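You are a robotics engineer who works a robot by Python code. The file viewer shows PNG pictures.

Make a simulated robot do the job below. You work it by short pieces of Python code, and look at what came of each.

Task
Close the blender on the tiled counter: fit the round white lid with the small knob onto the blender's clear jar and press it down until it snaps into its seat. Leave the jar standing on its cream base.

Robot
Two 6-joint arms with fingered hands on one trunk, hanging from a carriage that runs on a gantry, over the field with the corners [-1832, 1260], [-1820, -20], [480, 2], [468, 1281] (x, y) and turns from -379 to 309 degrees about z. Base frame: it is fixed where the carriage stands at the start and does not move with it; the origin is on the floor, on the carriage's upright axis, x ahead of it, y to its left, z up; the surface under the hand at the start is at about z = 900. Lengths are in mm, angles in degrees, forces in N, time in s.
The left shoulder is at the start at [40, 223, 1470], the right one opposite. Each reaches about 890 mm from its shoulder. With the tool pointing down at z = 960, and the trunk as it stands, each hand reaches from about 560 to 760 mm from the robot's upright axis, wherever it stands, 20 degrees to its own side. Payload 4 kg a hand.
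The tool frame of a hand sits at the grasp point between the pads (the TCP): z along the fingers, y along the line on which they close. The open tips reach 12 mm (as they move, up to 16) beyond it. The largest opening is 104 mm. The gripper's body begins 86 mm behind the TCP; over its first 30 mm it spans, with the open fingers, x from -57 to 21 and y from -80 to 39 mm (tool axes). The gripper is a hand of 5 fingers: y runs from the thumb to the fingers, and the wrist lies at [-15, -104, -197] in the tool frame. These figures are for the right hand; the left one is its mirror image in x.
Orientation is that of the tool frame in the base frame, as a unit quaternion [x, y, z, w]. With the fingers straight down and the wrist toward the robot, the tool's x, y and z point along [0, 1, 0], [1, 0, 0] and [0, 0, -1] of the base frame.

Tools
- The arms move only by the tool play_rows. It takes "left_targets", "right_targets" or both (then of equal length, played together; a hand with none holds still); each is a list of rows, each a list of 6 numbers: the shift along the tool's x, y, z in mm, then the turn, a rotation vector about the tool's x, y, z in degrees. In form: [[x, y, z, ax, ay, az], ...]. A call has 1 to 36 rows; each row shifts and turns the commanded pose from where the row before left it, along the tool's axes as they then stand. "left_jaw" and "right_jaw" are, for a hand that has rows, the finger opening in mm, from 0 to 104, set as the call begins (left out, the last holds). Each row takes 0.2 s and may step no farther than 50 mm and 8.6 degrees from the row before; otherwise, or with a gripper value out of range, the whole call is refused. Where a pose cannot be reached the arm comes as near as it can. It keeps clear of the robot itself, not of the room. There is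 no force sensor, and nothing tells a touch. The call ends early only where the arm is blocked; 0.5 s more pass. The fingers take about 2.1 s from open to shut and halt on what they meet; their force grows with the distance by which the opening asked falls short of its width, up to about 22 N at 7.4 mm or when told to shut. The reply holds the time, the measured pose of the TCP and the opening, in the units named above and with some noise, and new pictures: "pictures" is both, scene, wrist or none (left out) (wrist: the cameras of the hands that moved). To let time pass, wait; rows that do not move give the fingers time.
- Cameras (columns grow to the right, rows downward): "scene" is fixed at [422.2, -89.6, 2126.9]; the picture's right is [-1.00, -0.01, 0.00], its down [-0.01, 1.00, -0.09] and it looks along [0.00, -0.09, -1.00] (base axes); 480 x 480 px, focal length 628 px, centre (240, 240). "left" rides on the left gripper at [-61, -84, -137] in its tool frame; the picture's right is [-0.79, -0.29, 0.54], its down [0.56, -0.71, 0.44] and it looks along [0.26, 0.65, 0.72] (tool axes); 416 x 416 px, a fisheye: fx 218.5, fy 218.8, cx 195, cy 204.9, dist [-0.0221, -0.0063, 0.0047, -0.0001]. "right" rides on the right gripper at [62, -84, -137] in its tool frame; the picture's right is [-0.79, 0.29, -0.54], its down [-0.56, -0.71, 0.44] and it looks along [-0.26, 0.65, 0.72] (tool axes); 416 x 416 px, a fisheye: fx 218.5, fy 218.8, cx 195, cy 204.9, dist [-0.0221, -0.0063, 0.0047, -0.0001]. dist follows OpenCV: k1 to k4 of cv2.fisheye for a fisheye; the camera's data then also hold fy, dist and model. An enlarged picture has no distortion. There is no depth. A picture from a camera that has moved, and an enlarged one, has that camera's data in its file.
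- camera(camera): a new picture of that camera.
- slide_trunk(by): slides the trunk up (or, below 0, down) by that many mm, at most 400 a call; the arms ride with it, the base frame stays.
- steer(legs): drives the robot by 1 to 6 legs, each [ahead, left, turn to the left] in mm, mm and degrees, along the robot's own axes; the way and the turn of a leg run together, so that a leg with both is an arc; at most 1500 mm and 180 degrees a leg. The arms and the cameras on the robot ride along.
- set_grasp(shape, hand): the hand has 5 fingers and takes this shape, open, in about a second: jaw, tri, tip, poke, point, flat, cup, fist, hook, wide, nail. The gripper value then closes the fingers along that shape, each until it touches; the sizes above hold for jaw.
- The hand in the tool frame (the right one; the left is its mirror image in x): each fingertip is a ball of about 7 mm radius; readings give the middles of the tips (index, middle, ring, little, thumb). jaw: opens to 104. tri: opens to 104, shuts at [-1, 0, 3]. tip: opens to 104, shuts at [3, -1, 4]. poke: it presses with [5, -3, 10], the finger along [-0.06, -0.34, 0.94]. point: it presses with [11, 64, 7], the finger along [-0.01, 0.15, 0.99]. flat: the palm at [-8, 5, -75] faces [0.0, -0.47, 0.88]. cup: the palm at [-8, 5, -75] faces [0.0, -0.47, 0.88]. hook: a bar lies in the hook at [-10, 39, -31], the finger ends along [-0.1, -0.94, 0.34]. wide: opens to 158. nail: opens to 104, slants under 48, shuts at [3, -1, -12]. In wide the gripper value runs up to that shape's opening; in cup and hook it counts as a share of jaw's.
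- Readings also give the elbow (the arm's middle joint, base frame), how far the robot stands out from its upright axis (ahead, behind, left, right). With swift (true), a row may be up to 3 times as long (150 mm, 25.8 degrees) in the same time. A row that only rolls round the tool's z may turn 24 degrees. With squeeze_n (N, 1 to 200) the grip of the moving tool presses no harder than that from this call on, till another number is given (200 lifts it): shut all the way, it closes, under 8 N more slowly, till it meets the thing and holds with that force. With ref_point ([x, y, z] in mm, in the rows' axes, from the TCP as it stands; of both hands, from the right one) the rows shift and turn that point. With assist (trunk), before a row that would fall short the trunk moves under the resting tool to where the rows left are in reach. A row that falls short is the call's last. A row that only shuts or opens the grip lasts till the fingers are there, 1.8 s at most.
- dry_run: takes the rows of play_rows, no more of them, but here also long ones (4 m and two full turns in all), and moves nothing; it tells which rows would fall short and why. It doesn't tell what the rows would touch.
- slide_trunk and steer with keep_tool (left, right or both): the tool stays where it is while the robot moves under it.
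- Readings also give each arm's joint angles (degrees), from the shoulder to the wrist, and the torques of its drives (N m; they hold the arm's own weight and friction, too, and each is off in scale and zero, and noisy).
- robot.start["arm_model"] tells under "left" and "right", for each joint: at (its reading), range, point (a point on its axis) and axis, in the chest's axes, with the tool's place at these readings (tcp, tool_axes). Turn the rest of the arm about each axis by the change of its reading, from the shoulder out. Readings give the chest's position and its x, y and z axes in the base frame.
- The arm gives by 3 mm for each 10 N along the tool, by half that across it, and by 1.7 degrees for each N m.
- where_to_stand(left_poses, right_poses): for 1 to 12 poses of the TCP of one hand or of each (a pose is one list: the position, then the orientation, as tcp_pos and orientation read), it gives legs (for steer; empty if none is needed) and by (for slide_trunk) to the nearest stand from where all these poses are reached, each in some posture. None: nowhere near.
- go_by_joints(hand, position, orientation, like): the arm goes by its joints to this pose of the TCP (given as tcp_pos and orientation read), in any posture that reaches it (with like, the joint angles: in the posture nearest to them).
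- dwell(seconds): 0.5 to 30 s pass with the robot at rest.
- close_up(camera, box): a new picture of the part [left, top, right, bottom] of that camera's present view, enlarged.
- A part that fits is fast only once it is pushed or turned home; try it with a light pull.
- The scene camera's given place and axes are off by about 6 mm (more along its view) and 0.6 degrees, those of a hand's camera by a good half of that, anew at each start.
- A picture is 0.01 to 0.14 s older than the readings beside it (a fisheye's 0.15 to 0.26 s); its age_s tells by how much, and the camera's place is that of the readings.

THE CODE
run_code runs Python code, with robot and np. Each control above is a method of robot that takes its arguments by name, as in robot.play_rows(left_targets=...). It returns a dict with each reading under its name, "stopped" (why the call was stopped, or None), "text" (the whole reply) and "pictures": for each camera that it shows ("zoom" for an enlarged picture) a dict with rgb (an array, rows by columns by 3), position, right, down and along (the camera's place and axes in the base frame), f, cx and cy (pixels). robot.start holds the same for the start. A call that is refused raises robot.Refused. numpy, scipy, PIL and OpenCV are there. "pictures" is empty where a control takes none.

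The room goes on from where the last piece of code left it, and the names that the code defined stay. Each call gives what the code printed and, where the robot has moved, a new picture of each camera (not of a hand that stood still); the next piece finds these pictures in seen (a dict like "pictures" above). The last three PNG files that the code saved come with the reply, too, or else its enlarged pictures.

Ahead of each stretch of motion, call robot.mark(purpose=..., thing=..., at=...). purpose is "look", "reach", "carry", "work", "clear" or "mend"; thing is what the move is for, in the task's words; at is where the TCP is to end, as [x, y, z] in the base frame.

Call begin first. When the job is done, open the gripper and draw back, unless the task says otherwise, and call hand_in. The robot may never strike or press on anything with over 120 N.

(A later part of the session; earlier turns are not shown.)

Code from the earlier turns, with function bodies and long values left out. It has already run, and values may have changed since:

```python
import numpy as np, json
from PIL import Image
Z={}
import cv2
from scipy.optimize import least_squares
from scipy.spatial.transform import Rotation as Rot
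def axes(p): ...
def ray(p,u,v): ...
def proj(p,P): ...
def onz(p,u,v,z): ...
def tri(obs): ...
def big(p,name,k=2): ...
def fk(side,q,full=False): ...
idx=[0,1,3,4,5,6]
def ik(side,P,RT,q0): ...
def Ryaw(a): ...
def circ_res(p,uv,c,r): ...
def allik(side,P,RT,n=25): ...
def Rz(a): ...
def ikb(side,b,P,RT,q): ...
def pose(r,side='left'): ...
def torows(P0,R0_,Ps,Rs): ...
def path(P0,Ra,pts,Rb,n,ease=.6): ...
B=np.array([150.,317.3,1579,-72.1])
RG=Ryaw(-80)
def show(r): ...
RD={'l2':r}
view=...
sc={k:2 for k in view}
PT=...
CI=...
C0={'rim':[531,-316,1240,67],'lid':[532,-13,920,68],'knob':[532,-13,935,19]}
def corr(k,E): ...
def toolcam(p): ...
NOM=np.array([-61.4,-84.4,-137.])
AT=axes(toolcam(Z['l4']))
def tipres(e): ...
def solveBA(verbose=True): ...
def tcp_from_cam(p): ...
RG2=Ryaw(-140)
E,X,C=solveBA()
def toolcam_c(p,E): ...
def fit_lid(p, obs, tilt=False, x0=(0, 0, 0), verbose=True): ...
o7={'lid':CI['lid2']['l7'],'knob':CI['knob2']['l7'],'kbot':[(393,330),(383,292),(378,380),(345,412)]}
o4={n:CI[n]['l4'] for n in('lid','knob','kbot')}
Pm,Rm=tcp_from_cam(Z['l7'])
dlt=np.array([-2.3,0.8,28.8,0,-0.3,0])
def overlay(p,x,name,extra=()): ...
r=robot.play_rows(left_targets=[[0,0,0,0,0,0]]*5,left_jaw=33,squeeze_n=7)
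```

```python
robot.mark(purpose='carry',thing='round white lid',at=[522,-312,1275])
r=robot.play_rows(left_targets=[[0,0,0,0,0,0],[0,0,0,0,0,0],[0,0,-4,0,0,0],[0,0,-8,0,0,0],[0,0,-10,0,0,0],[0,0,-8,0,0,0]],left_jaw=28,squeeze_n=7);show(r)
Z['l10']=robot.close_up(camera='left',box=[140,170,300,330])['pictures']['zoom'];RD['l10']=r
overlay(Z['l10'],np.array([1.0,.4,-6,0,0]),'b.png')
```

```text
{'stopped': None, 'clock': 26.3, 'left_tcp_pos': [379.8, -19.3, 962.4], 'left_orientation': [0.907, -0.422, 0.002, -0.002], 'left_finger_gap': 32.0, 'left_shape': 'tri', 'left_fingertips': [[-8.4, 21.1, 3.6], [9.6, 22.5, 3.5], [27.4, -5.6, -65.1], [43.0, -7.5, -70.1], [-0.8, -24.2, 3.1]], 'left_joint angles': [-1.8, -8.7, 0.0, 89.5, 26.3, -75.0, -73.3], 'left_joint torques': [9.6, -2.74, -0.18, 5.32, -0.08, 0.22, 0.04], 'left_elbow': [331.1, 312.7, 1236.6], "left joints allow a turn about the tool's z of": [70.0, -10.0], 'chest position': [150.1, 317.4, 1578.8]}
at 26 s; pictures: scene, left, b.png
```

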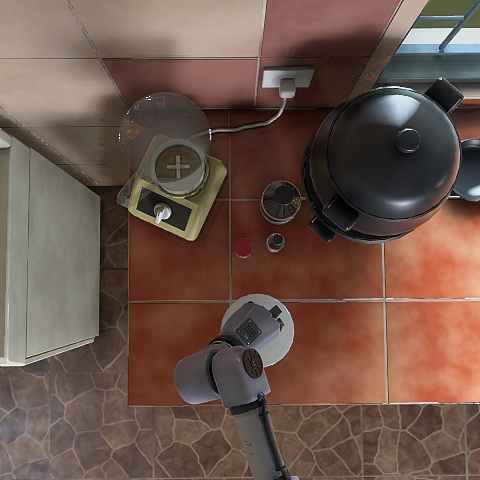

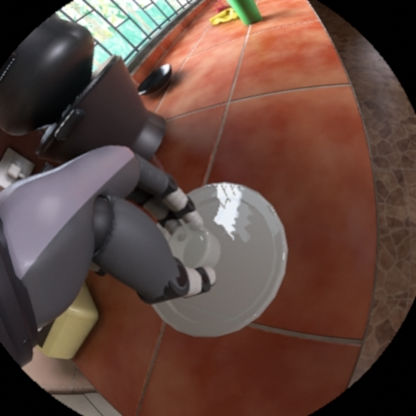

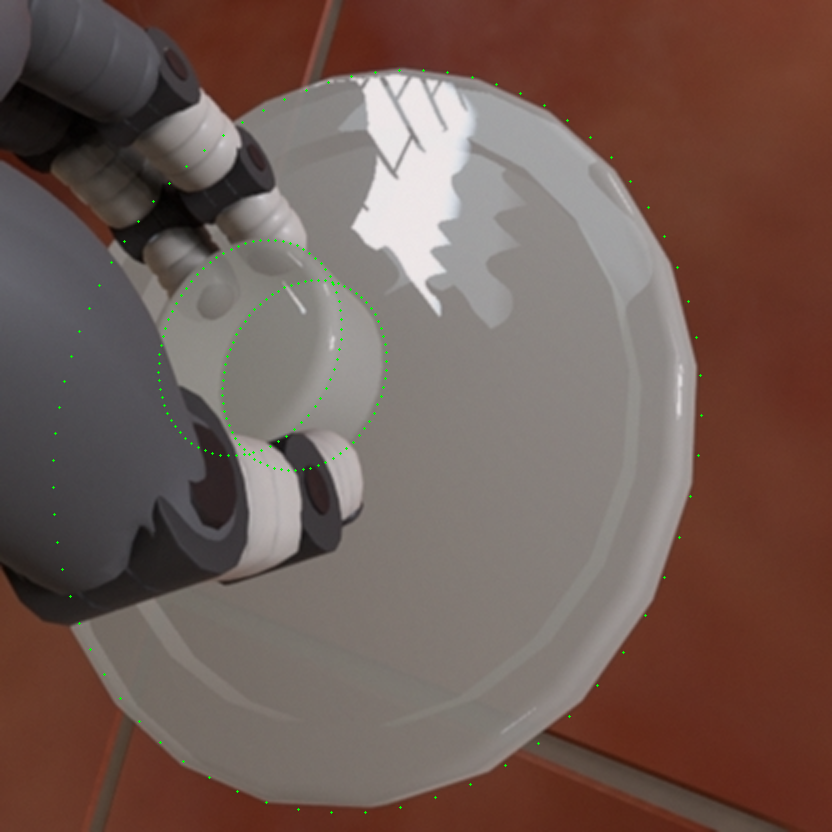

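```python
robot.mark(purpose='carry',thing='round white lid',at=[522,-312,1275])
Pc,Rc=tcp_from_cam(Z['l10'])
Ps,Rs=path(Pc,Rc,[[436,-33,1100],[508,-98,1262],[522,-205,1318]],RG,18,ease=.85)
rows=torows(Pc,Rc,Ps,Rs)
print(np.round(Ps));print(np.round(np.linalg.norm(np.array(rows)[:,:3],axis=1)))
d=robot.dry_run(left_targets=rows)['text'];print(d)
if d.startswith('every row'):
    r=robot.play_rows(left_targets=rows);show(r)
    Z['l11']=robot.close_up(camera='left',box=[140,170,300,330])['pictures']['zoom']
    Z['l11_rim']=robot.close_up(camera='left',box=[150,110,310,270])['pictures']['zoom']
    Z['r11']=robot.close_up(camera='right',box=[0,70,80,150])['pictures']['zoom']
    RD['l11']=r;overlay(Z['l11'],np.array([1.0,.4,-6,0,0]),'a.png');big(Z['l11_rim'],'b.png');big(Z['r11'],'c.png')
    print(tcp_from_cam(Z['l11']))
```

```text
[[ 382.  -20.  969.]
 [ 387.  -21.  982.]
 [ 394.  -22.  999.]
 [ 403.  -24. 1022.]
 [ 414.  -27. 1047.]
 [ 426.  -30. 1077.]
 [ 440.  -34. 1109.]
 [ 455.  -40. 1142.]
 [ 471.  -49. 1176.]
 [ 485.  -60. 1208.]
 [ 498.  -76. 1237.]
 [ 507.  -96. 1260.]
 [ 514. -119. 1278.]
 [ 517. -144. 1292.]
 [ 519. -166. 1302.]
 [ 521. -184. 1310.]
 [ 522. -198. 1315.]
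 [ 522. -205. 1318.]]
[ 7. 13. 19. 24. 28. 32. 35. 38. 38. 37. 35. 32. 30. 28. 25. 20. 14.  8.]
every row is in reach
left fingertips at the last pose, as now bent (base frame): [[520.0, -229.0, 1312.0], [537.0, -227.0, 1312.0], [550.0, -196.0, 1381.0], [565.0, -192.0, 1386.0], [519.0, -182.0, 1314.0]]
{'stopped': None, 'clock': 30.4, 'left_tcp_pos': [524.4, -205.7, 1315.2], 'left_orientation': [0.996, 0.088, -0.003, -0.002], 'left_finger_gap': 32.0, 'left_shape': 'tri', 'left_fingertips': [[-8.4, 21.1, 3.6], [9.7, 23.1, 3.9], [27.4, -5.6, -65.1], [43.0, -7.5, -70.1], [-0.8, -24.2, 3.1]], 'left_joint angles': [36.6, -10.1, 0.0, 97.3, -5.2, -97.4, -6.7], 'left_joint torques': [19.98, -2.12, -0.24, 4.91, -0.69, 0.64, 0.0], 'left_elbow': [386.3, 115.7, 1325.6], "left joints allow a turn about the tool's z of": [70.0, -30.0], 'chest position': [150.0, 317.4, 1578.8]}
(array([ 523.07933   , -205.86887863, 1315.44934768]), array([[ 0.98434346,  0.17620092, -0.00460377],
       [ 0.17621499, -0.98434758,  0.00285005],
       [-0.00402952, -0.00361668, -0.99998534]]))
at 30 s; pictures: scene, left, a.png, b.png, c.png
```

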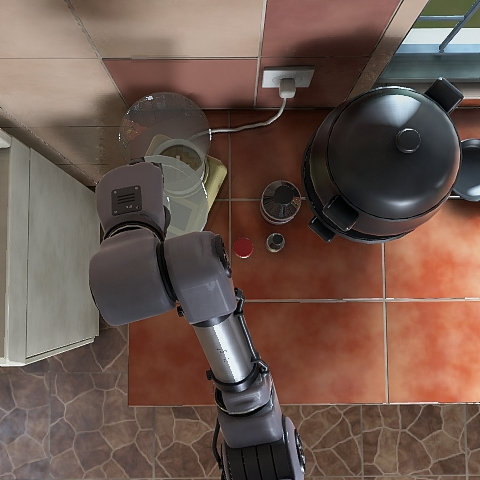

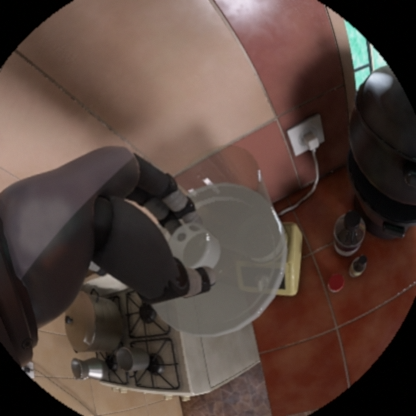

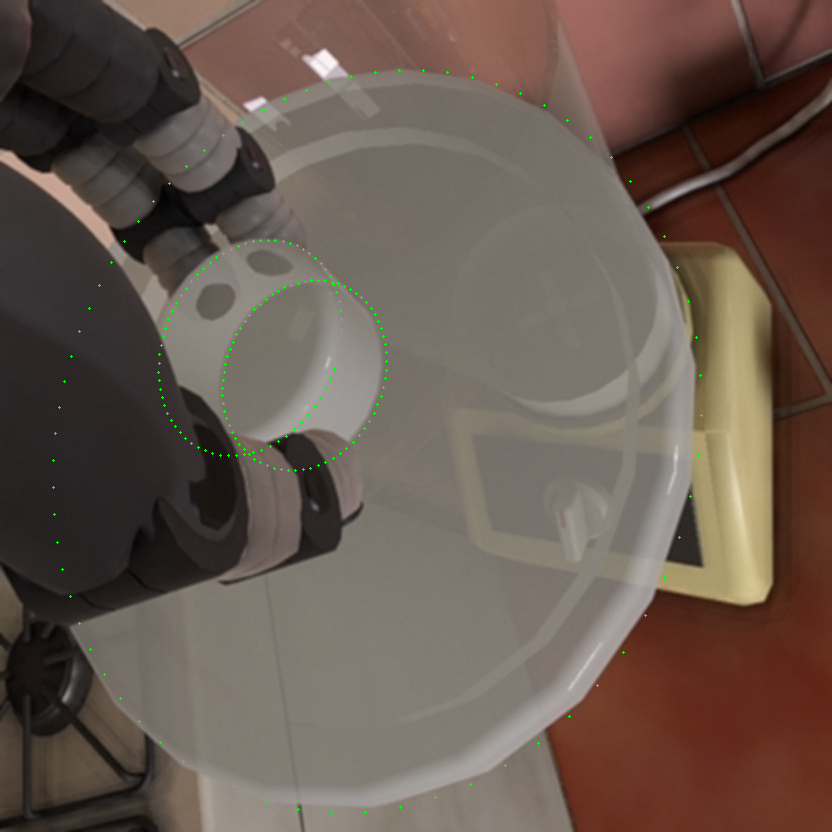

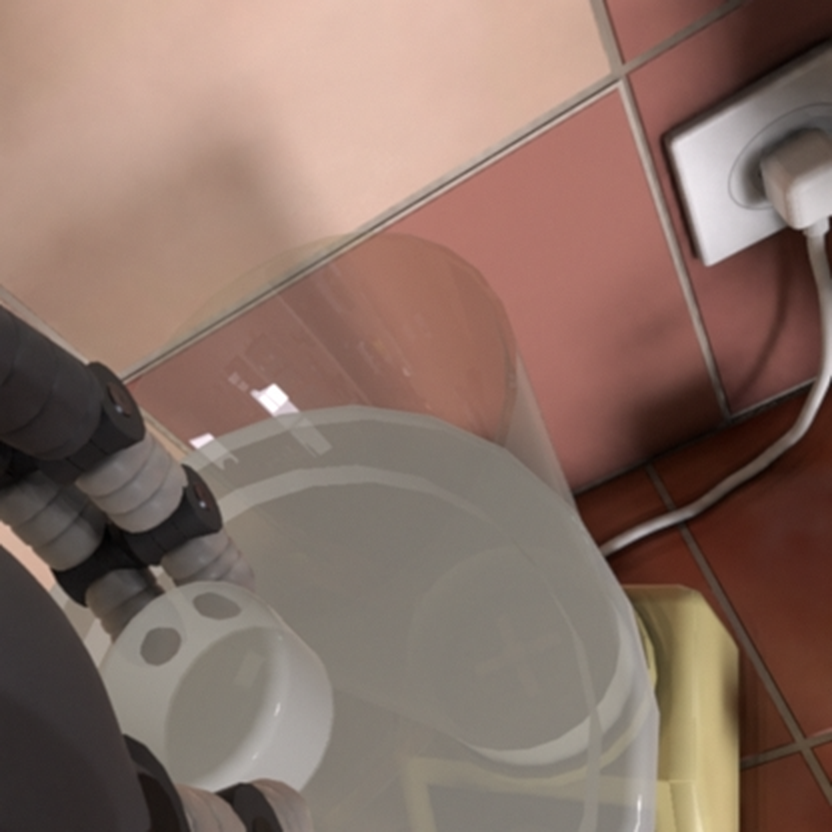

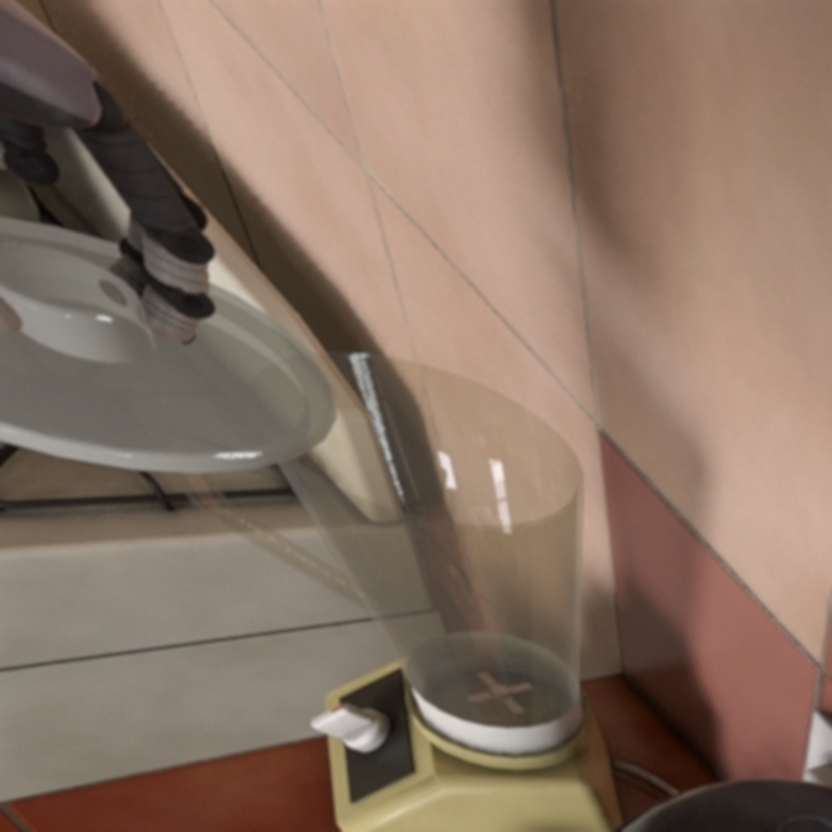

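```python
o11={'lid':[(400,69),(330,78),(478,79),(550,112),(612,170),(697,365),(693,480),(655,597),(583,701),(490,770),(375,806),(272,801),(182,762),(117,698),(72,626)],
'knob':[(265,239),(205,262),(160,330),(310,258),(337,325),(310,405)],'kbot':[(385,355),(374,310),(368,415)]}
x11=fit_lid(Z['l11'],o11);x11t=fit_lid(Z['l11'],o11,True)
view.update(l11_rim='l11',l11='l11');sc.update(l11_rim=2,l11=2)
PT['T2']['l11_rim']=(805,743);PT['Pb']['l11']=(703,567);PT['W1']['l11_rim']=(121,383)
PT['W2']={'l6_rim':(617,69),'l11_rim':(621,74)}
PT.pop('W2')
CI['rim']['l11_rim']=[(385,233),(440,243),(490,285),(516,350),(505,430),(290,253),(220,298)]
E,X,C=solveBA()
x11=fit_lid(Z['l11'],o11);x11t=fit_lid(Z['l11'],o11,True)
def drawc(k_or_p,circles,name,cam=None,g=1.0):
    p=Z[k_or_p];q=cam if cam is not None else corr(k_or_p,E);im=cv2.resize(p['rgb'],None,fx=2,fy=2,interpolation=cv2.INTER_CUBIC);th=np.linspace(0,2*np.pi,61)
    im=np.clip(im*g,0,255).astype(np.uint8)
    for c,col in circles:
        for u in proj(q,np.c_[c[0]+c[3]*np.cos(th),c[1]+c[3]*np.sin(th),np.full(len(th),c[2])])*2: cv2.circle(im,(int(u[0]),int(u[1])),1,col,-1)
    Image.fromarray(im).save(name)
drawc('l6_rim',[(C['rim'],(0,255,0))],'a.png',g=1.2);drawc('s_jar',[(C['rim'],(0,255,0))],'b.png',g=1.4);drawc('l2_rim',[(C['rim'],(0,255,0))],'c.png',g=1.2)
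```

```text
[ 1.28  0.64 -6.69 -0.06  0.07] sd [0.23 0.21 0.37 0.2  0.2 ] rms 0.97
[ 1.11  0.41 -6.67 -1.06  0.95] sd [0.32 0.31 0.35 0.72 0.62] rms 0.85
rms 0.6345458222583503 [0.56073488 0.59489614] [('l3', -2.3), ('l4', 2.1), ('W1l6_rim', 2.9), ('rims_jar', -2.1), ('lidr_lid', -2.0), ('knobl3_knob', -2.0), ('knobl4', 2.0)]
s [-0.6  -2.39 -0.14 -0.43  0.54  0.52] [2.76 3.11 2.67 0.16 0.15 0.2 ]
l [ 1.33  0.4   3.15 -0.1   0.24  0.44] [1.   1.04 1.58 0.14 0.15 0.13]
r [ 0.48  1.48 -0.12 -0.04 -0.05  0.13] [1.48 1.57 1.82 0.17 0.13 0.16]
l0 [-0.16  0.11  0.11 -0.   -0.04  0.04] [0.62 0.59 0.59 0.07 0.08 0.08]
l1 [ 0.29  0.07 -0.01 -0.01  0.14 -0.02] [0.67 0.57 0.58 0.06 0.1  0.07]
l11 [-0.62  0.32  0.04 -0.04 -0.06 -0.02] [0.69 0.6  0.56 0.08 0.09 0.08]
l2 [ 0.05 -0.61 -0.72  0.1  -0.02  0.01] [0.48 0.75 0.75 0.09 0.06 0.06]
l3 [-0.16 -1.39 -0.16  0.01  0.01 -0.01] [0.46 0.64 0.55 0.08 0.07 0.08]
l4 [ 0.31 -0.12  1.24  0.02  0.01 -0.01] [0.49 0.52 0.79 0.08 0.08 0.08]
l6 [-0.18  1.18 -0.07 -0.04 -0.02  0.03] [0.5  0.78 0.52 0.08 0.07 0.07]
l7 [ 0.13  0.18  0.11 -0.02  0.02  0.  ] [0.53 0.57 0.56 0.08 0.08 0.08]
r0 [ 0.01  0.05 -0.11 -0.   -0.02  0.02] [0.57 0.57 0.59 0.07 0.07 0.07]
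r1 [ 0.02  0.02  0.1  -0.    0.02 -0.01] [0.58 0.58 0.59 0.07 0.07 0.07]
T1 [430.6 -74.2 900.5]
T2 [ 431.4 -274.1  898.5]
C1 [626.  123.2 902.1]
C2 [628.8 -73.1 896.3]
C3 [430.2 121.6 904. ]
T3 [128.8 -76.5 897.3]
hub [ 521.5 -312.2 1042.4]
Pa [ 499.6 -241.2 1003.2]
Pb [ 515.8 -205.6  964.4]
Pc [ 605.5 -246.1  964.3]
Pd [ 589.9 -282.7 1002.5]
W1 [ 631.6 -459.1 1165.6]
rim [ 521.2 -312.2 1250.6   64.8] [1.1 1.1 1.9 0.3]
lid [529.6  -8.8 913.2  69.1] [0.7 0.8 2.  0.3]
knob [529.9  -8.8 937.7  19.3] [0.7 0.8 2.  0.1]
kbot [529.8  -9.1 919.   18.2] [0.9 1.  2.5 0.4]
lid2 [378.7 -20.7 913.2  69.2] [0.7 0.8 2.  0.3]
knob2 [379.  -20.8 937.6  19.3] [0.7 0.9 2.  0.2]
[ 1.27  0.7  -6.75 -0.06  0.07] sd [0.23 0.21 0.37 0.2  0.2 ] rms 0.96
[ 1.1   0.46 -6.72 -1.05  0.94] sd [0.32 0.31 0.35 0.72 0.63] rms 0.85
at 30 s; pictures: a.png, b.png, c.png
```

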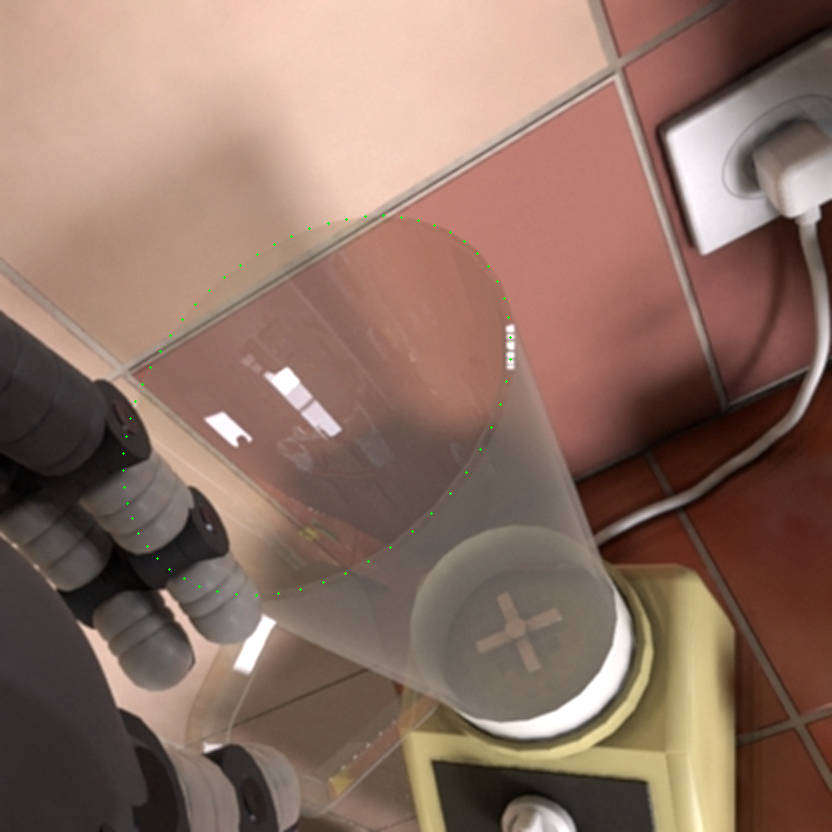

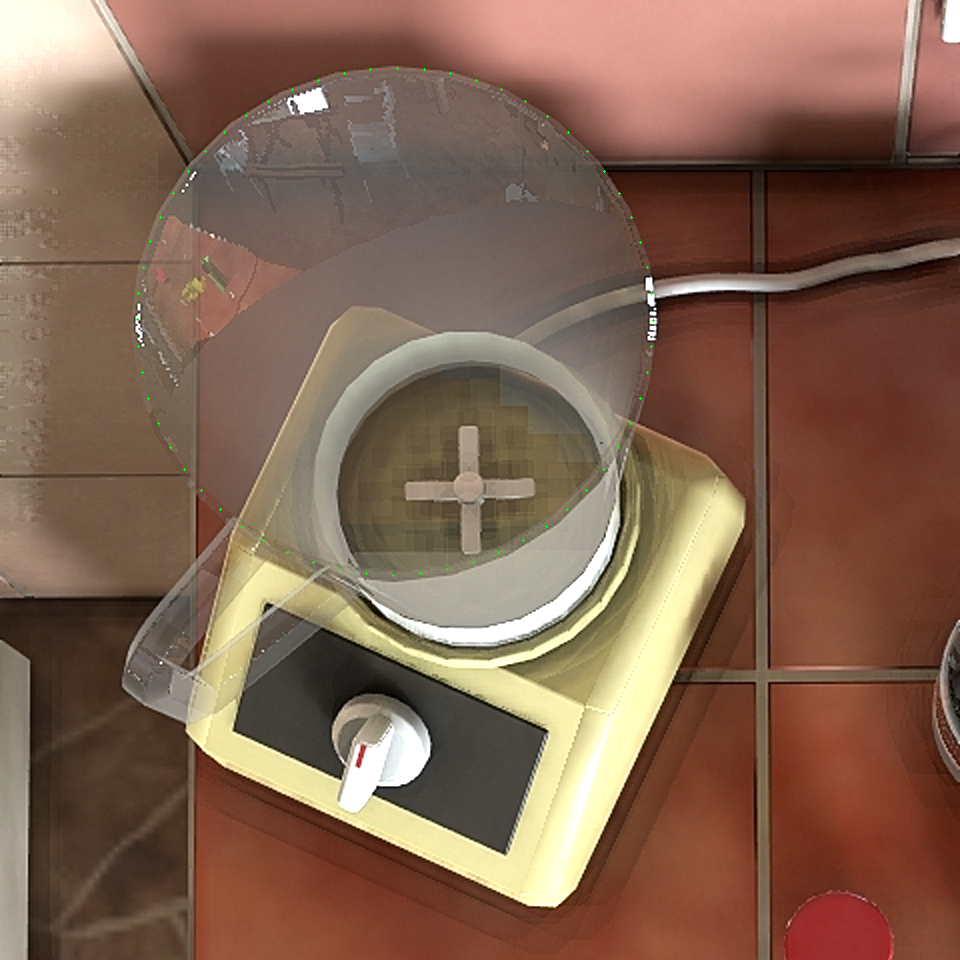

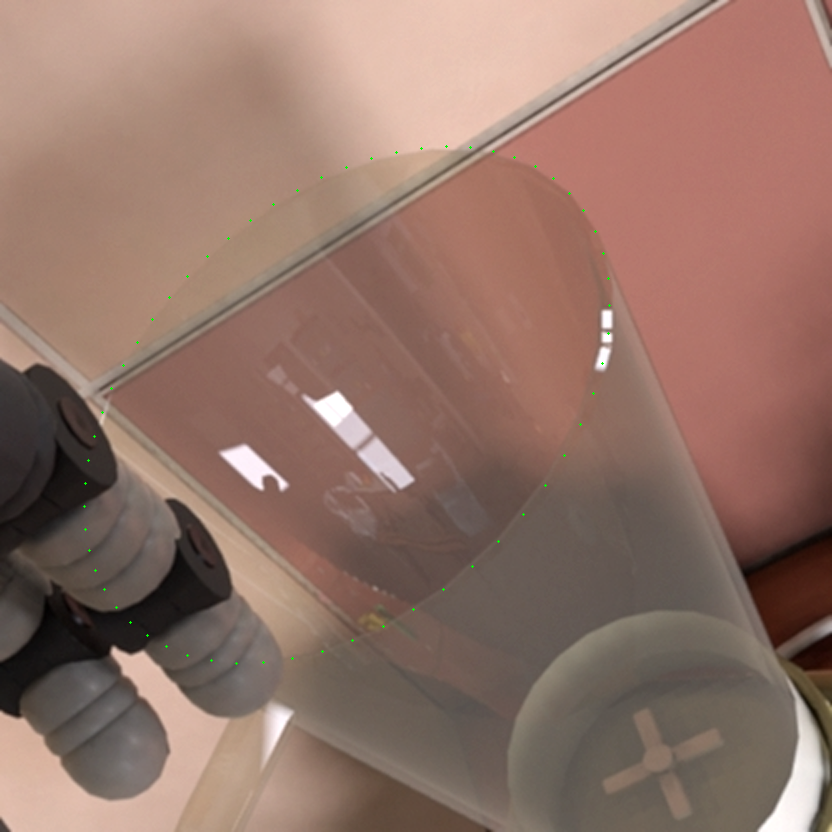

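```python
robot.mark(purpose='carry',thing='round white lid',at=[520,-312,1272])
Pc,Rc=tcp_from_cam(Z['l11'])
tgt=np.r_[C['rim'][:2],1296]-RG@np.r_[x11[:2],0]
Ps,Rs=path(Pc,Rc,[[521,-275,1311],tgt],RG,7,ease=.85)
rows=torows(Pc,Rc,Ps,Rs);print(np.round(Ps))
r=robot.play_rows(left_targets=rows);show(r)
Z['l12']=robot.close_up(camera='left',box=[140,170,320,350])['pictures']['zoom']
Z['r12']=robot.close_up(camera='right',box=[0,70,80,150])['pictures']['zoom']
Z['s12']=robot.close_up(camera='scene',box=[100,70,230,200])['pictures']['zoom']
RD['l12']=r;print(tcp_from_cam(Z['l12']),tgt)
big(Z['l12'],'a.png');big(Z['r12'],'b.png');big(Z['s12'],'c.png')
```

```text
[[ 523. -213. 1316.]
 [ 522. -229. 1316.]
 [ 522. -250. 1315.]
 [ 521. -271. 1312.]
 [ 521. -291. 1306.]
 [ 520. -305. 1299.]
 [ 520. -312. 1296.]]
{'stopped': None, 'clock': 32.2, 'left_tcp_pos': [519.2, -310.7, 1295.5], 'left_orientation': [0.996, 0.087, 0.0, 0.002], 'left_finger_gap': 32.0, 'left_shape': 'tri', 'left_fingertips': [[-8.4, 21.1, 3.6], [9.7, 23.1, 3.9], [27.4, -5.6, -65.1], [43.0, -7.5, -70.1], [-0.8, -24.2, 3.1]], 'left_joint angles': [49.4, -11.4, 0.0, 67.0, -6.4, -79.8, -2.7], 'left_joint torques': [22.82, -1.77, 0.06, 6.05, -0.86, 0.67, 0.04], 'left_elbow': [392.1, 66.0, 1382.3], "left joints allow a turn about the tool's z of": [60.0, -80.0], 'chest position': [150.0, 317.4, 1578.8]}
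(array([ 518.52207791, -312.35443035, 1297.46974031]), array([[ 9.85126289e-01,  1.71802512e-01,  3.17658181e-03],
       [ 1.71804693e-01, -9.85130939e-01, -4.24724191e-04],
       [ 3.05638033e-03,  9.64158627e-04, -9.99994864e-01]])) [ 519.85929722 -311.75099291 1296.        ]
at 32 s; pictures: scene, left, a.png, b.png, c.png
```

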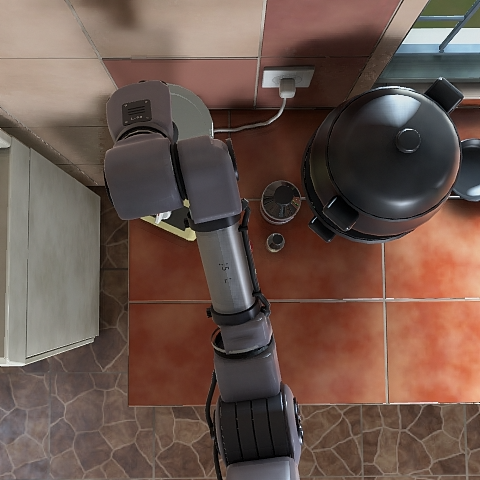

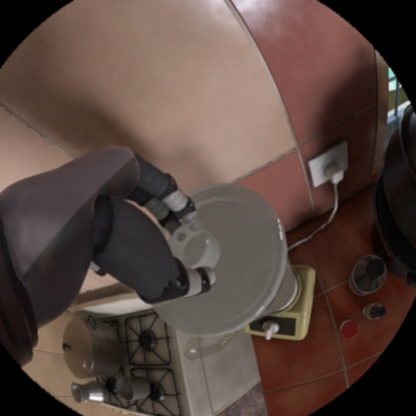

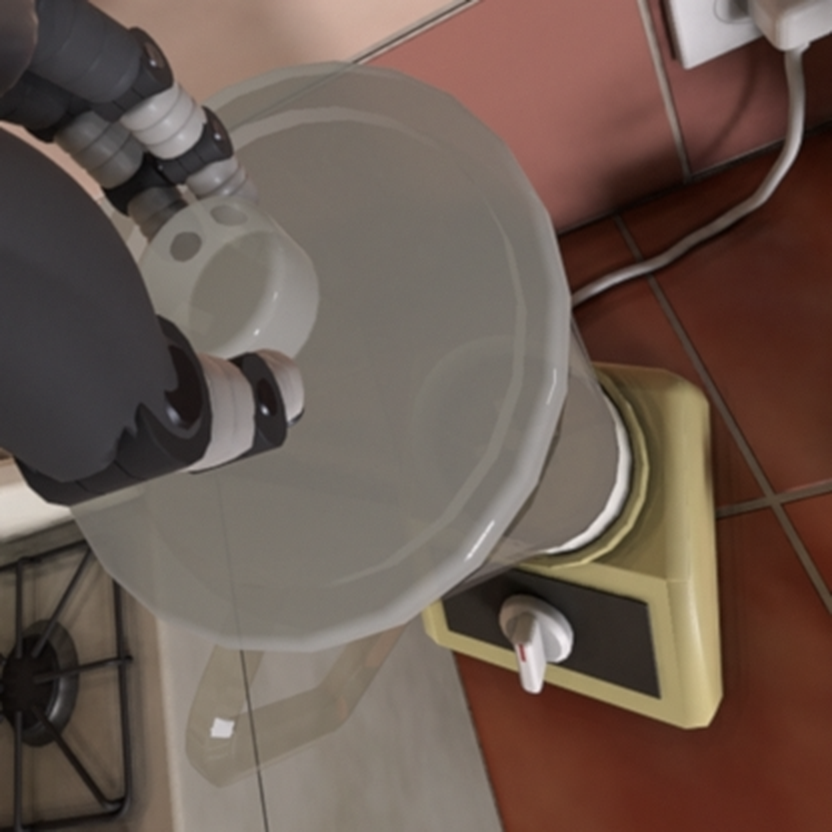

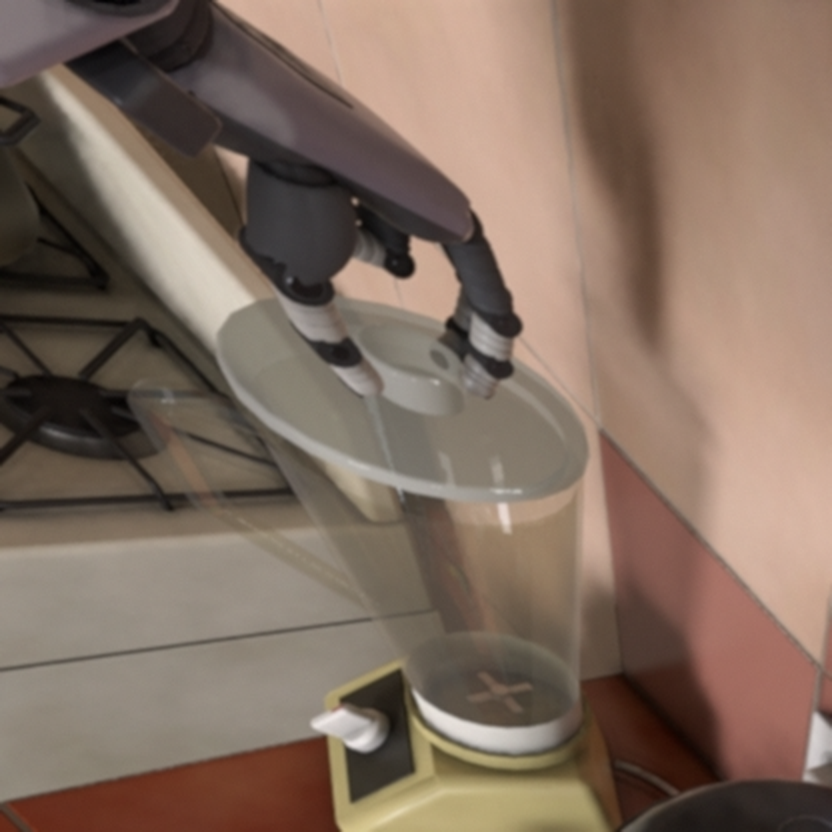

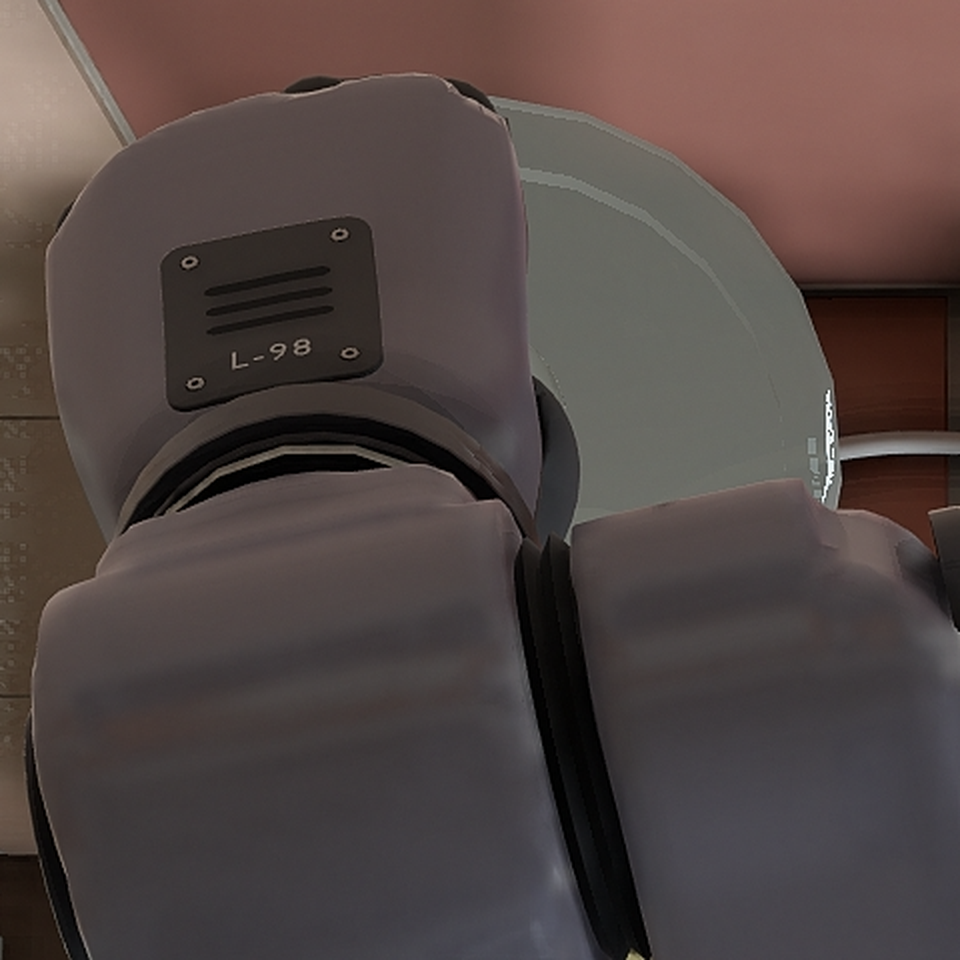

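```python
view.update(l12='l12',r12='r1',s12='s');sc.update(l12=2,r12=2,s12=2)
PT['T2']['l12']=(772,499);PT['Pa']['l12']=(648,602);PT['Pb']['l12']=(661,698)
CI['rim']['l12']=[(560,420),(540,485),(505,535)]
CI['lid3']={'s12':[(498,96),(585,115),(670,157),(745,217),(803,298),(833,385),(842,480)],
 'r12':[(216,345),(245,305),(300,294),(400,309),(545,378),(588,440),(570,482),(490,502),(400,488),(300,447),(240,398)]}
C0['lid3']=[521,-312,1278,69.1]
E,X,C=solveBA()
o12={'lid':[(335,62),(275,71),(395,70),(455,98),(508,147),(548,215),(572,297),(567,392),(535,487),(478,572),(400,625),(312,650),(230,648),(160,618),(107,570),(71,511)],
'knob':[(222,197),(175,215),(138,265)],'kbot':[(319,295),(310,258),(303,345)]}
x12=fit_lid(Z['l12'],o12);fit_lid(Z['l12'],o12,True)
pc=corr('l12',E);qc=toolcam_c(Z['l12'],E)
Rt=axes(pc).T@axes(qc);Pt=pc['position']-Rt@qc['position']
print('tcp',Pt,'lid edge centre',Pt+Rt@(x12[:3]+[0,0,24.5]),'rim',C['rim'],'lid3',C['lid3'])
drawc('r12',[(C['rim'],(0,255,0)),(np.r_[C['rim'][:2],C['lid3'][2],69.1],(255,0,0))],'a.png')
drawc('s12',[(C['rim'],(0,255,0)),(np.r_[C['rim'][:2],C['lid3'][2],69.1],(255,0,0))],'b.png')
drawc('l12',[(C['rim'],(0,255,0)),(np.r_[C['rim'][:2],C['lid3'][2],69.1],(255,0,0))],'c.png')
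```

```text
rms 0.6488943359157614 [0.61470127 0.44342905] [('l3', -2.4), ('l4', 2.3), ('W1l6_rim', 2.9), ('knobl3_knob', -2.0), ('knobl4', 2.0), ('lid3r12', 2.2)]
s [-0.32 -2.7  -0.86 -0.43  0.52  0.45] [2.72 3.01 2.62 0.15 0.15 0.18]
l [ 1.5   0.49  3.24 -0.14  0.22  0.39] [0.98 1.01 1.56 0.13 0.14 0.12]
r [ 0.68  1.34 -0.37  0.   -0.03  0.06] [1.43 1.53 1.79 0.16 0.13 0.15]
l0 [-0.17  0.09  0.12  0.   -0.05  0.04] [0.62 0.59 0.6  0.07 0.08 0.08]
l1 [ 0.25 -0.04  0.    0.01  0.11 -0.02] [0.64 0.56 0.58 0.06 0.09 0.07]
l11 [-0.81  0.24  0.07 -0.03 -0.08 -0.02] [0.77 0.55 0.57 0.07 0.1  0.08]
l12 [ 0.41  0.29 -0.38 -0.04  0.06  0.01] [0.64 0.61 0.7  0.08 0.09 0.08]
l2 [-0.08 -0.7  -0.67  0.11 -0.03  0.  ] [0.48 0.79 0.73 0.1  0.07 0.06]
l3 [-0.15 -1.42 -0.07  0.    0.01 -0.01] [0.46 0.63 0.53 0.08 0.07 0.08]
l4 [ 0.36 -0.1   1.4   0.02  0.02 -0.01] [0.5  0.51 0.79 0.08 0.08 0.08]
l6 [-0.35  1.05 -0.01 -0.04 -0.04  0.04] [0.53 0.73 0.51 0.07 0.07 0.07]
l7 [ 0.1   0.15  0.2  -0.01  0.02  0.  ] [0.53 0.56 0.58 0.08 0.08 0.08]
r0 [ 0.06  0.09 -0.11 -0.   -0.03  0.02] [0.58 0.58 0.59 0.07 0.07 0.07]
r1 [-0.02 -0.02  0.09  0.    0.02 -0.02] [0.58 0.58 0.59 0.07 0.07 0.07]
T1 [430.7 -74.4 899.9]
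T2 [ 431.8 -274.8  897.4]
C1 [626.1 123.4 901.3]
C2 [629.1 -73.1 895.8]
C3 [430.1 121.4 903.7]
T3 [128.6 -77.1 896.7]
hub [ 521.9 -312.5 1042. ]
Pa [ 499.9 -241.5 1002.7]
Pb [ 516.1 -205.8  964. ]
Pc [ 606.  -246.3  963.9]
Pd [ 590.4 -283.  1002.1]
W1 [ 632.2 -459.2 1165.5]
rim [ 521.7 -312.5 1250.3   64.9] [1.  1.  1.9 0.3]
lid [529.8  -8.8 912.6  69.2] [0.7 0.8 2.  0.3]
knob [530.   -8.8 937.1  19.3] [0.7 0.8 1.9 0.1]
kbot [530.   -9.2 918.4  18.2] [0.9 0.9 2.4 0.4]
lid2 [378.7 -20.9 912.6  69.3] [0.7 0.8 2.  0.3]
knob2 [379.  -21.  937.1  19.3] [0.7 0.9 1.9 0.2]
lid3 [ 521.9 -312.  1274.3   70.7] [1.4 1.2 2.3 0.8]
[ 1.9   0.76 -6.15 -0.02  0.13] sd [0.28 0.28 0.5  0.2  0.24] rms 0.98
[ 1.21  0.44 -6.   -1.67  2.1 ] sd [0.42 0.45 0.47 1.04 0.82] rms 0.73
tcp [ 518.07121861 -311.70087129 1297.25446046] lid edge centre [ 520.12372537 -312.1091782  1278.91180911] rim [ 521.6544601  -312.4868373  1250.34162116   64.86941705] lid3 [ 521.90204881 -312.01086341 1274.29511441   70.65305903]
at 32 s; pictures: a.png, b.png, c.png
```

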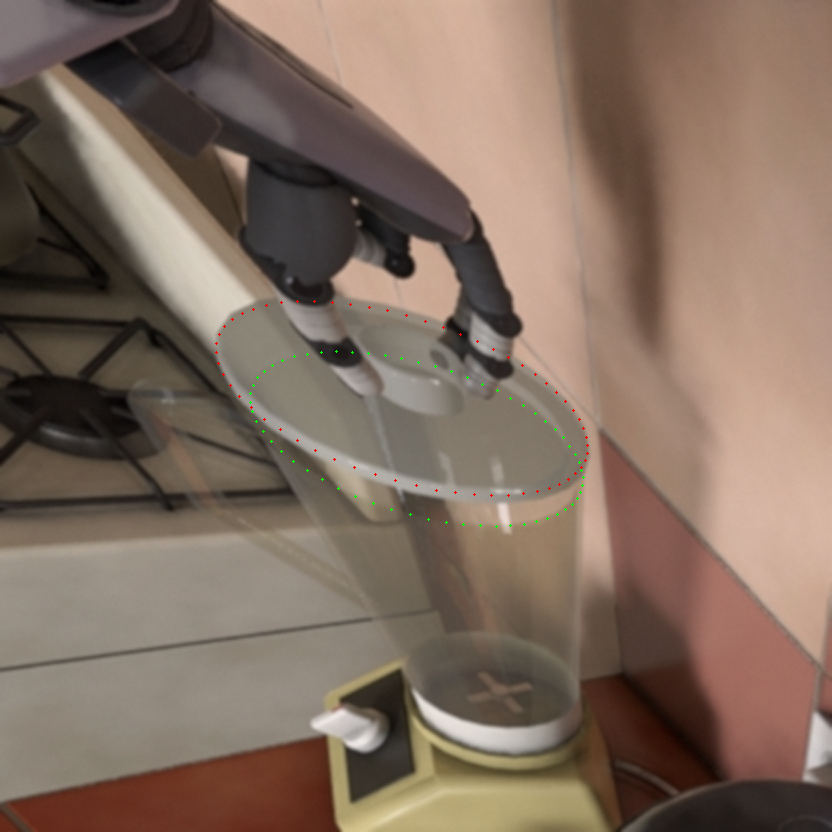

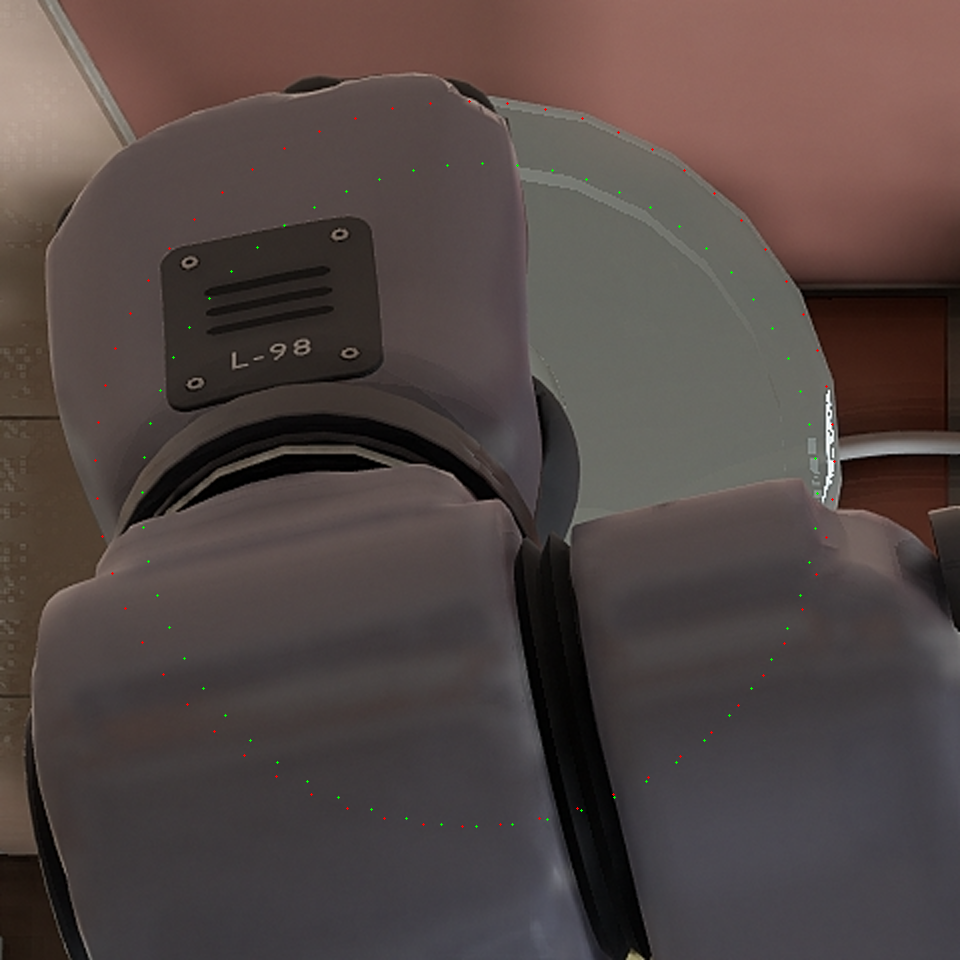

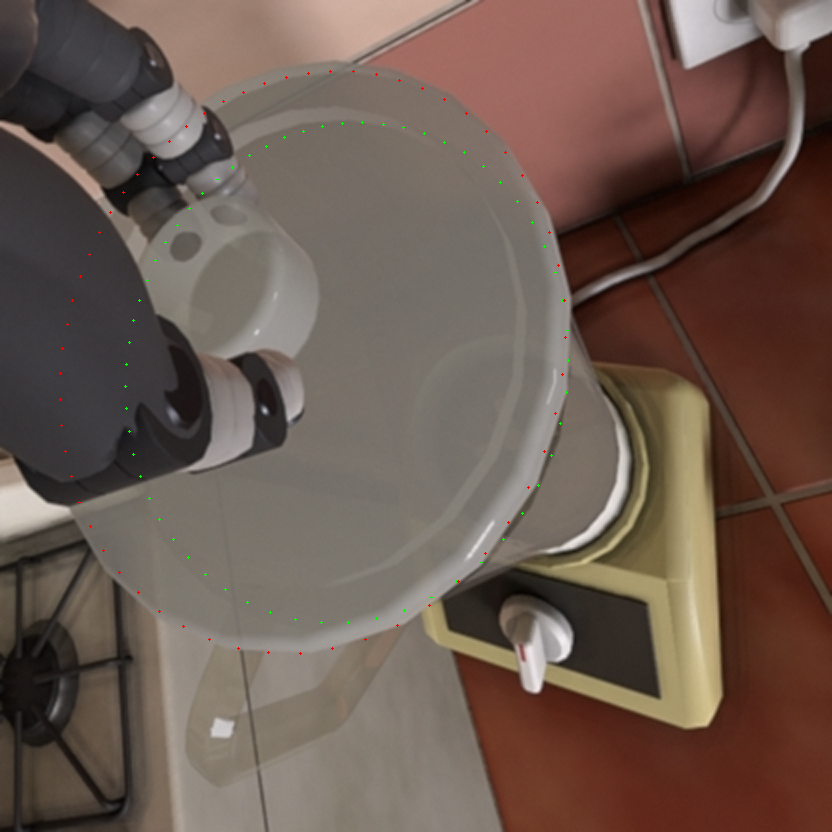

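```python
def force(r,r0):
    q=np.array(r['left_joint angles']);P,RT,pts,ax=fk('left',q,True)
    J=np.array([np.cross(ax[i],P-pts[i])/1000 for i in idx])
    dt=(np.array(r['left_joint torques'])-np.array(r0['left_joint torques']))[idx]
    w=np.array([1/.6,1/.5,1/.3,1/.12,1/.06,1/.05])
    Fq=np.linalg.lstsq(J*w[:,None],dt*w,rcond=None)[0]
    return np.round(Rz(B[3])@Fq,1)   # force the hand exerts, base frame
def fkb(r):
    P,RT=fk('left',np.array(r['left_joint angles']));return np.round(np.array(r['chest position'])+np.array(r['chest axes']).T@P,1)
r_free=RD['l12'];print(fkb(r_free))
robot.mark(purpose='carry',thing='round white lid',at=[520,-312,1275])
Pc,Rc=tcp_from_cam(Z['l12'])
dl=Rc.T@np.array([1.2,-0.3,0])
rows=[[float(dl[0]),float(dl[1]),5,0,0,0],[0,0,6,0,0,0],[0,0,5,0,0,0],[0,0,3,0,0,0],[0,0,2,0,0,0]]
r=robot.play_rows(left_targets=rows);show(r);print('F',force(r,r_free),fkb(r))
def look(n):
    Z['l%d'%n]=robot.close_up(camera='left',box=[140,170,320,350])['pictures']['zoom']
    Z['r%d'%n]=robot.close_up(camera='right',box=[8,85,68,145])['pictures']['zoom']
    RD['l%d'%n]=r;print(np.round(tcp_from_cam(Z['l%d'%n])[0],1))
    big(Z['l%d'%n],'a.png');big(Z['r%d'%n],'b.png')
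look(13)
```

```text
[ 519.4 -310.7 1295.2]
{'stopped': None, 'clock': 33.4, 'left_tcp_pos': [522.3, -312.7, 1279.8], 'left_orientation': [0.996, 0.087, 0.0, 0.005], 'left_finger_gap': 31.6, 'left_shape': 'tri', 'left_fingertips': [[-7.3, 21.5, 2.5], [9.6, 20.4, 3.3], [26.8, -4.3, -65.1], [43.0, -7.5, -70.1], [0.6, -26.4, 2.9]], 'left_joint angles': [48.0, -11.1, 0.0, 66.2, -6.1, -76.9, -2.8], 'left_joint torques': [19.08, -0.96, -0.11, 4.12, -0.74, 0.29, -0.06], 'left_elbow': [395.9, 71.3, 1376.5], "left joints allow a turn about the tool's z of": [60.0, -80.0], 'chest position': [150.1, 317.3, 1578.9]}
F [ 0.9 -0.9 -5.7] [ 521.2 -312.2 1278.5]
[ 521.8 -312.2 1280.9]
at 33 s; pictures: scene, left, a.png, b.png
```

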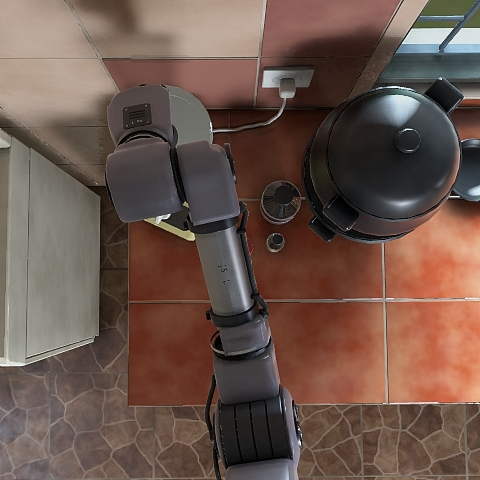

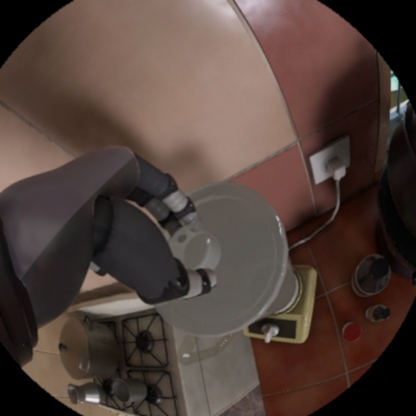

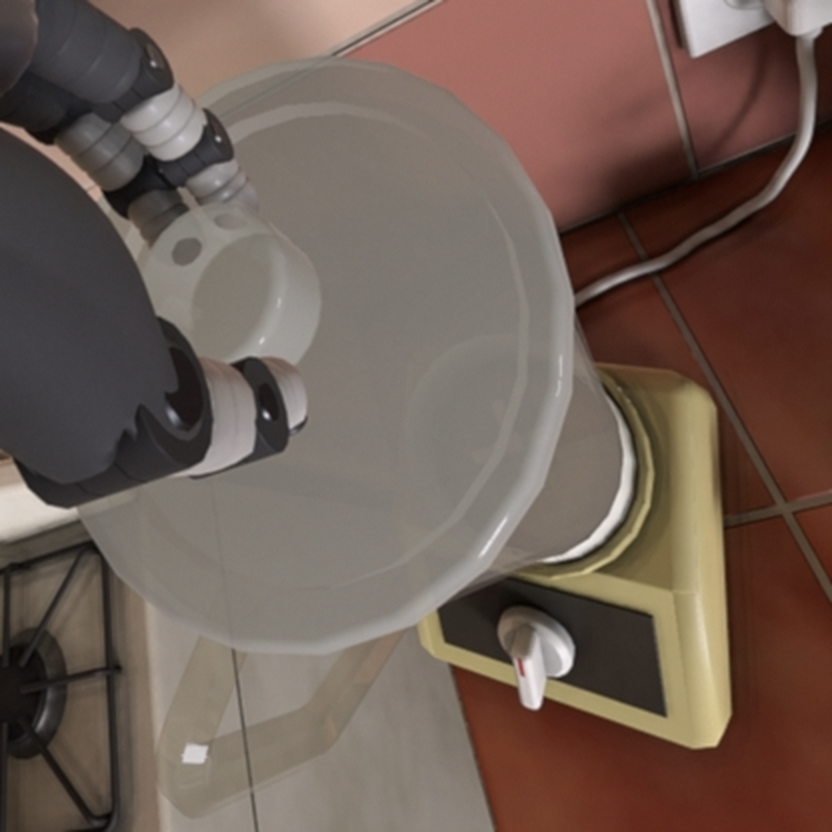

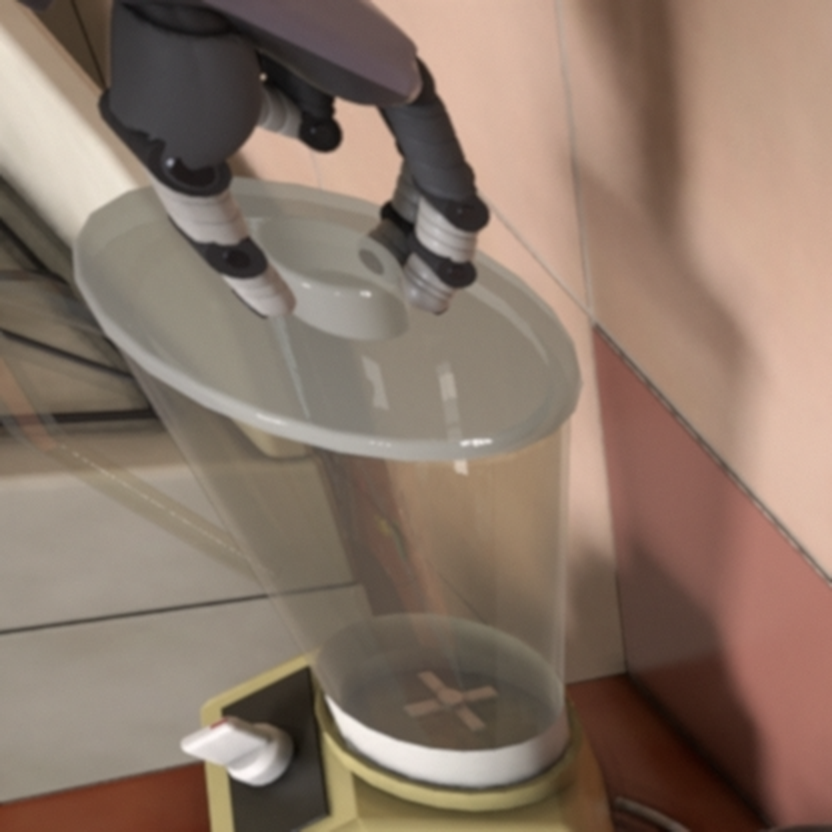

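```python
Z['s13']=robot.close_up(camera='scene',box=[140,70,230,160])['pictures']['zoom']
big(Z['s13'],'c.png')
o13={'lid':[(335,58),(270,66),(392,67),(455,97),(508,145),(550,212),(575,300),(571,393),(541,488),(485,574),(408,627),(322,653),(240,652),(168,622),(113,574),(79,515)],
'knob':[(222,202),(178,219),(142,268)],'kbot':[(321,300),(313,264),(306,350)]}
x13=fit_lid(Z['l13'],o13);x13t=fit_lid(Z['l13'],o13,True)
Pm,Rm=tcp_from_cam(Z['l13']);print(Pm+Rm@(x13[:3]+[0,0,24.5]),Rot.from_matrix(RG.T@Rm).as_rotvec(degrees=True))
view.update(l13='l13',r13='r1',s13='s');sc.update(l13=2,r13=2,s13=2)
PT['T2']['l13']=(783,508);PT['Pa']['l13']=(652,615);PT['Pb']['l13']=(666,717)
PT['hub']['r13']=(450,698);PT['W1']['r13']=(595,323)
E,X,C=solveBA(False)
pc=corr('l13',E);qc=toolcam_c(Z['l13'],E)
Rt=axes(pc).T@axes(qc);Pt=pc['position']-Rt@qc['position']
le=Pt+Rt@(x13[:3]+[0,0,24.5]);print('tcp',Pt,'lid edge centre',le,'rim',C['rim'])
drawc('r13',[(C['rim'],(0,255,0)),(np.r_[C['rim'][:2],le[2],69.1],(255,0,0))],'a.png')
drawc('l13',[(C['rim'],(0,255,0)),(np.r_[C['rim'][:2],le[2],69.1],(255,0,0))],'b.png')
drawc('s13',[(C['rim'],(0,255,0)),(np.r_[C['rim'][:2],le[2],69.1],(255,0,0))],'c.png')
```

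```text
[ 1.42  0.07 -5.86 -0.2  -0.03] sd [0.31 0.28 0.53 0.33 0.2 ] rms 1.13
[ 1.46 -1.31 -6.1  -3.75  1.11] sd [0.43 0.43 0.43 0.94 0.92] rms 0.56
[ 523.26261855 -312.24820991 1262.25822952] [-0.68342824  0.0711357  -0.01698555]
tcp [ 521.13044205 -312.395575   1280.71368404] lid edge centre [ 522.57621647 -312.44043246 1262.07646109] rim [ 522.16168767 -312.1862853  1250.40409528   64.87234926]
at 33 s; pictures: a.png, b.png, c.png
```

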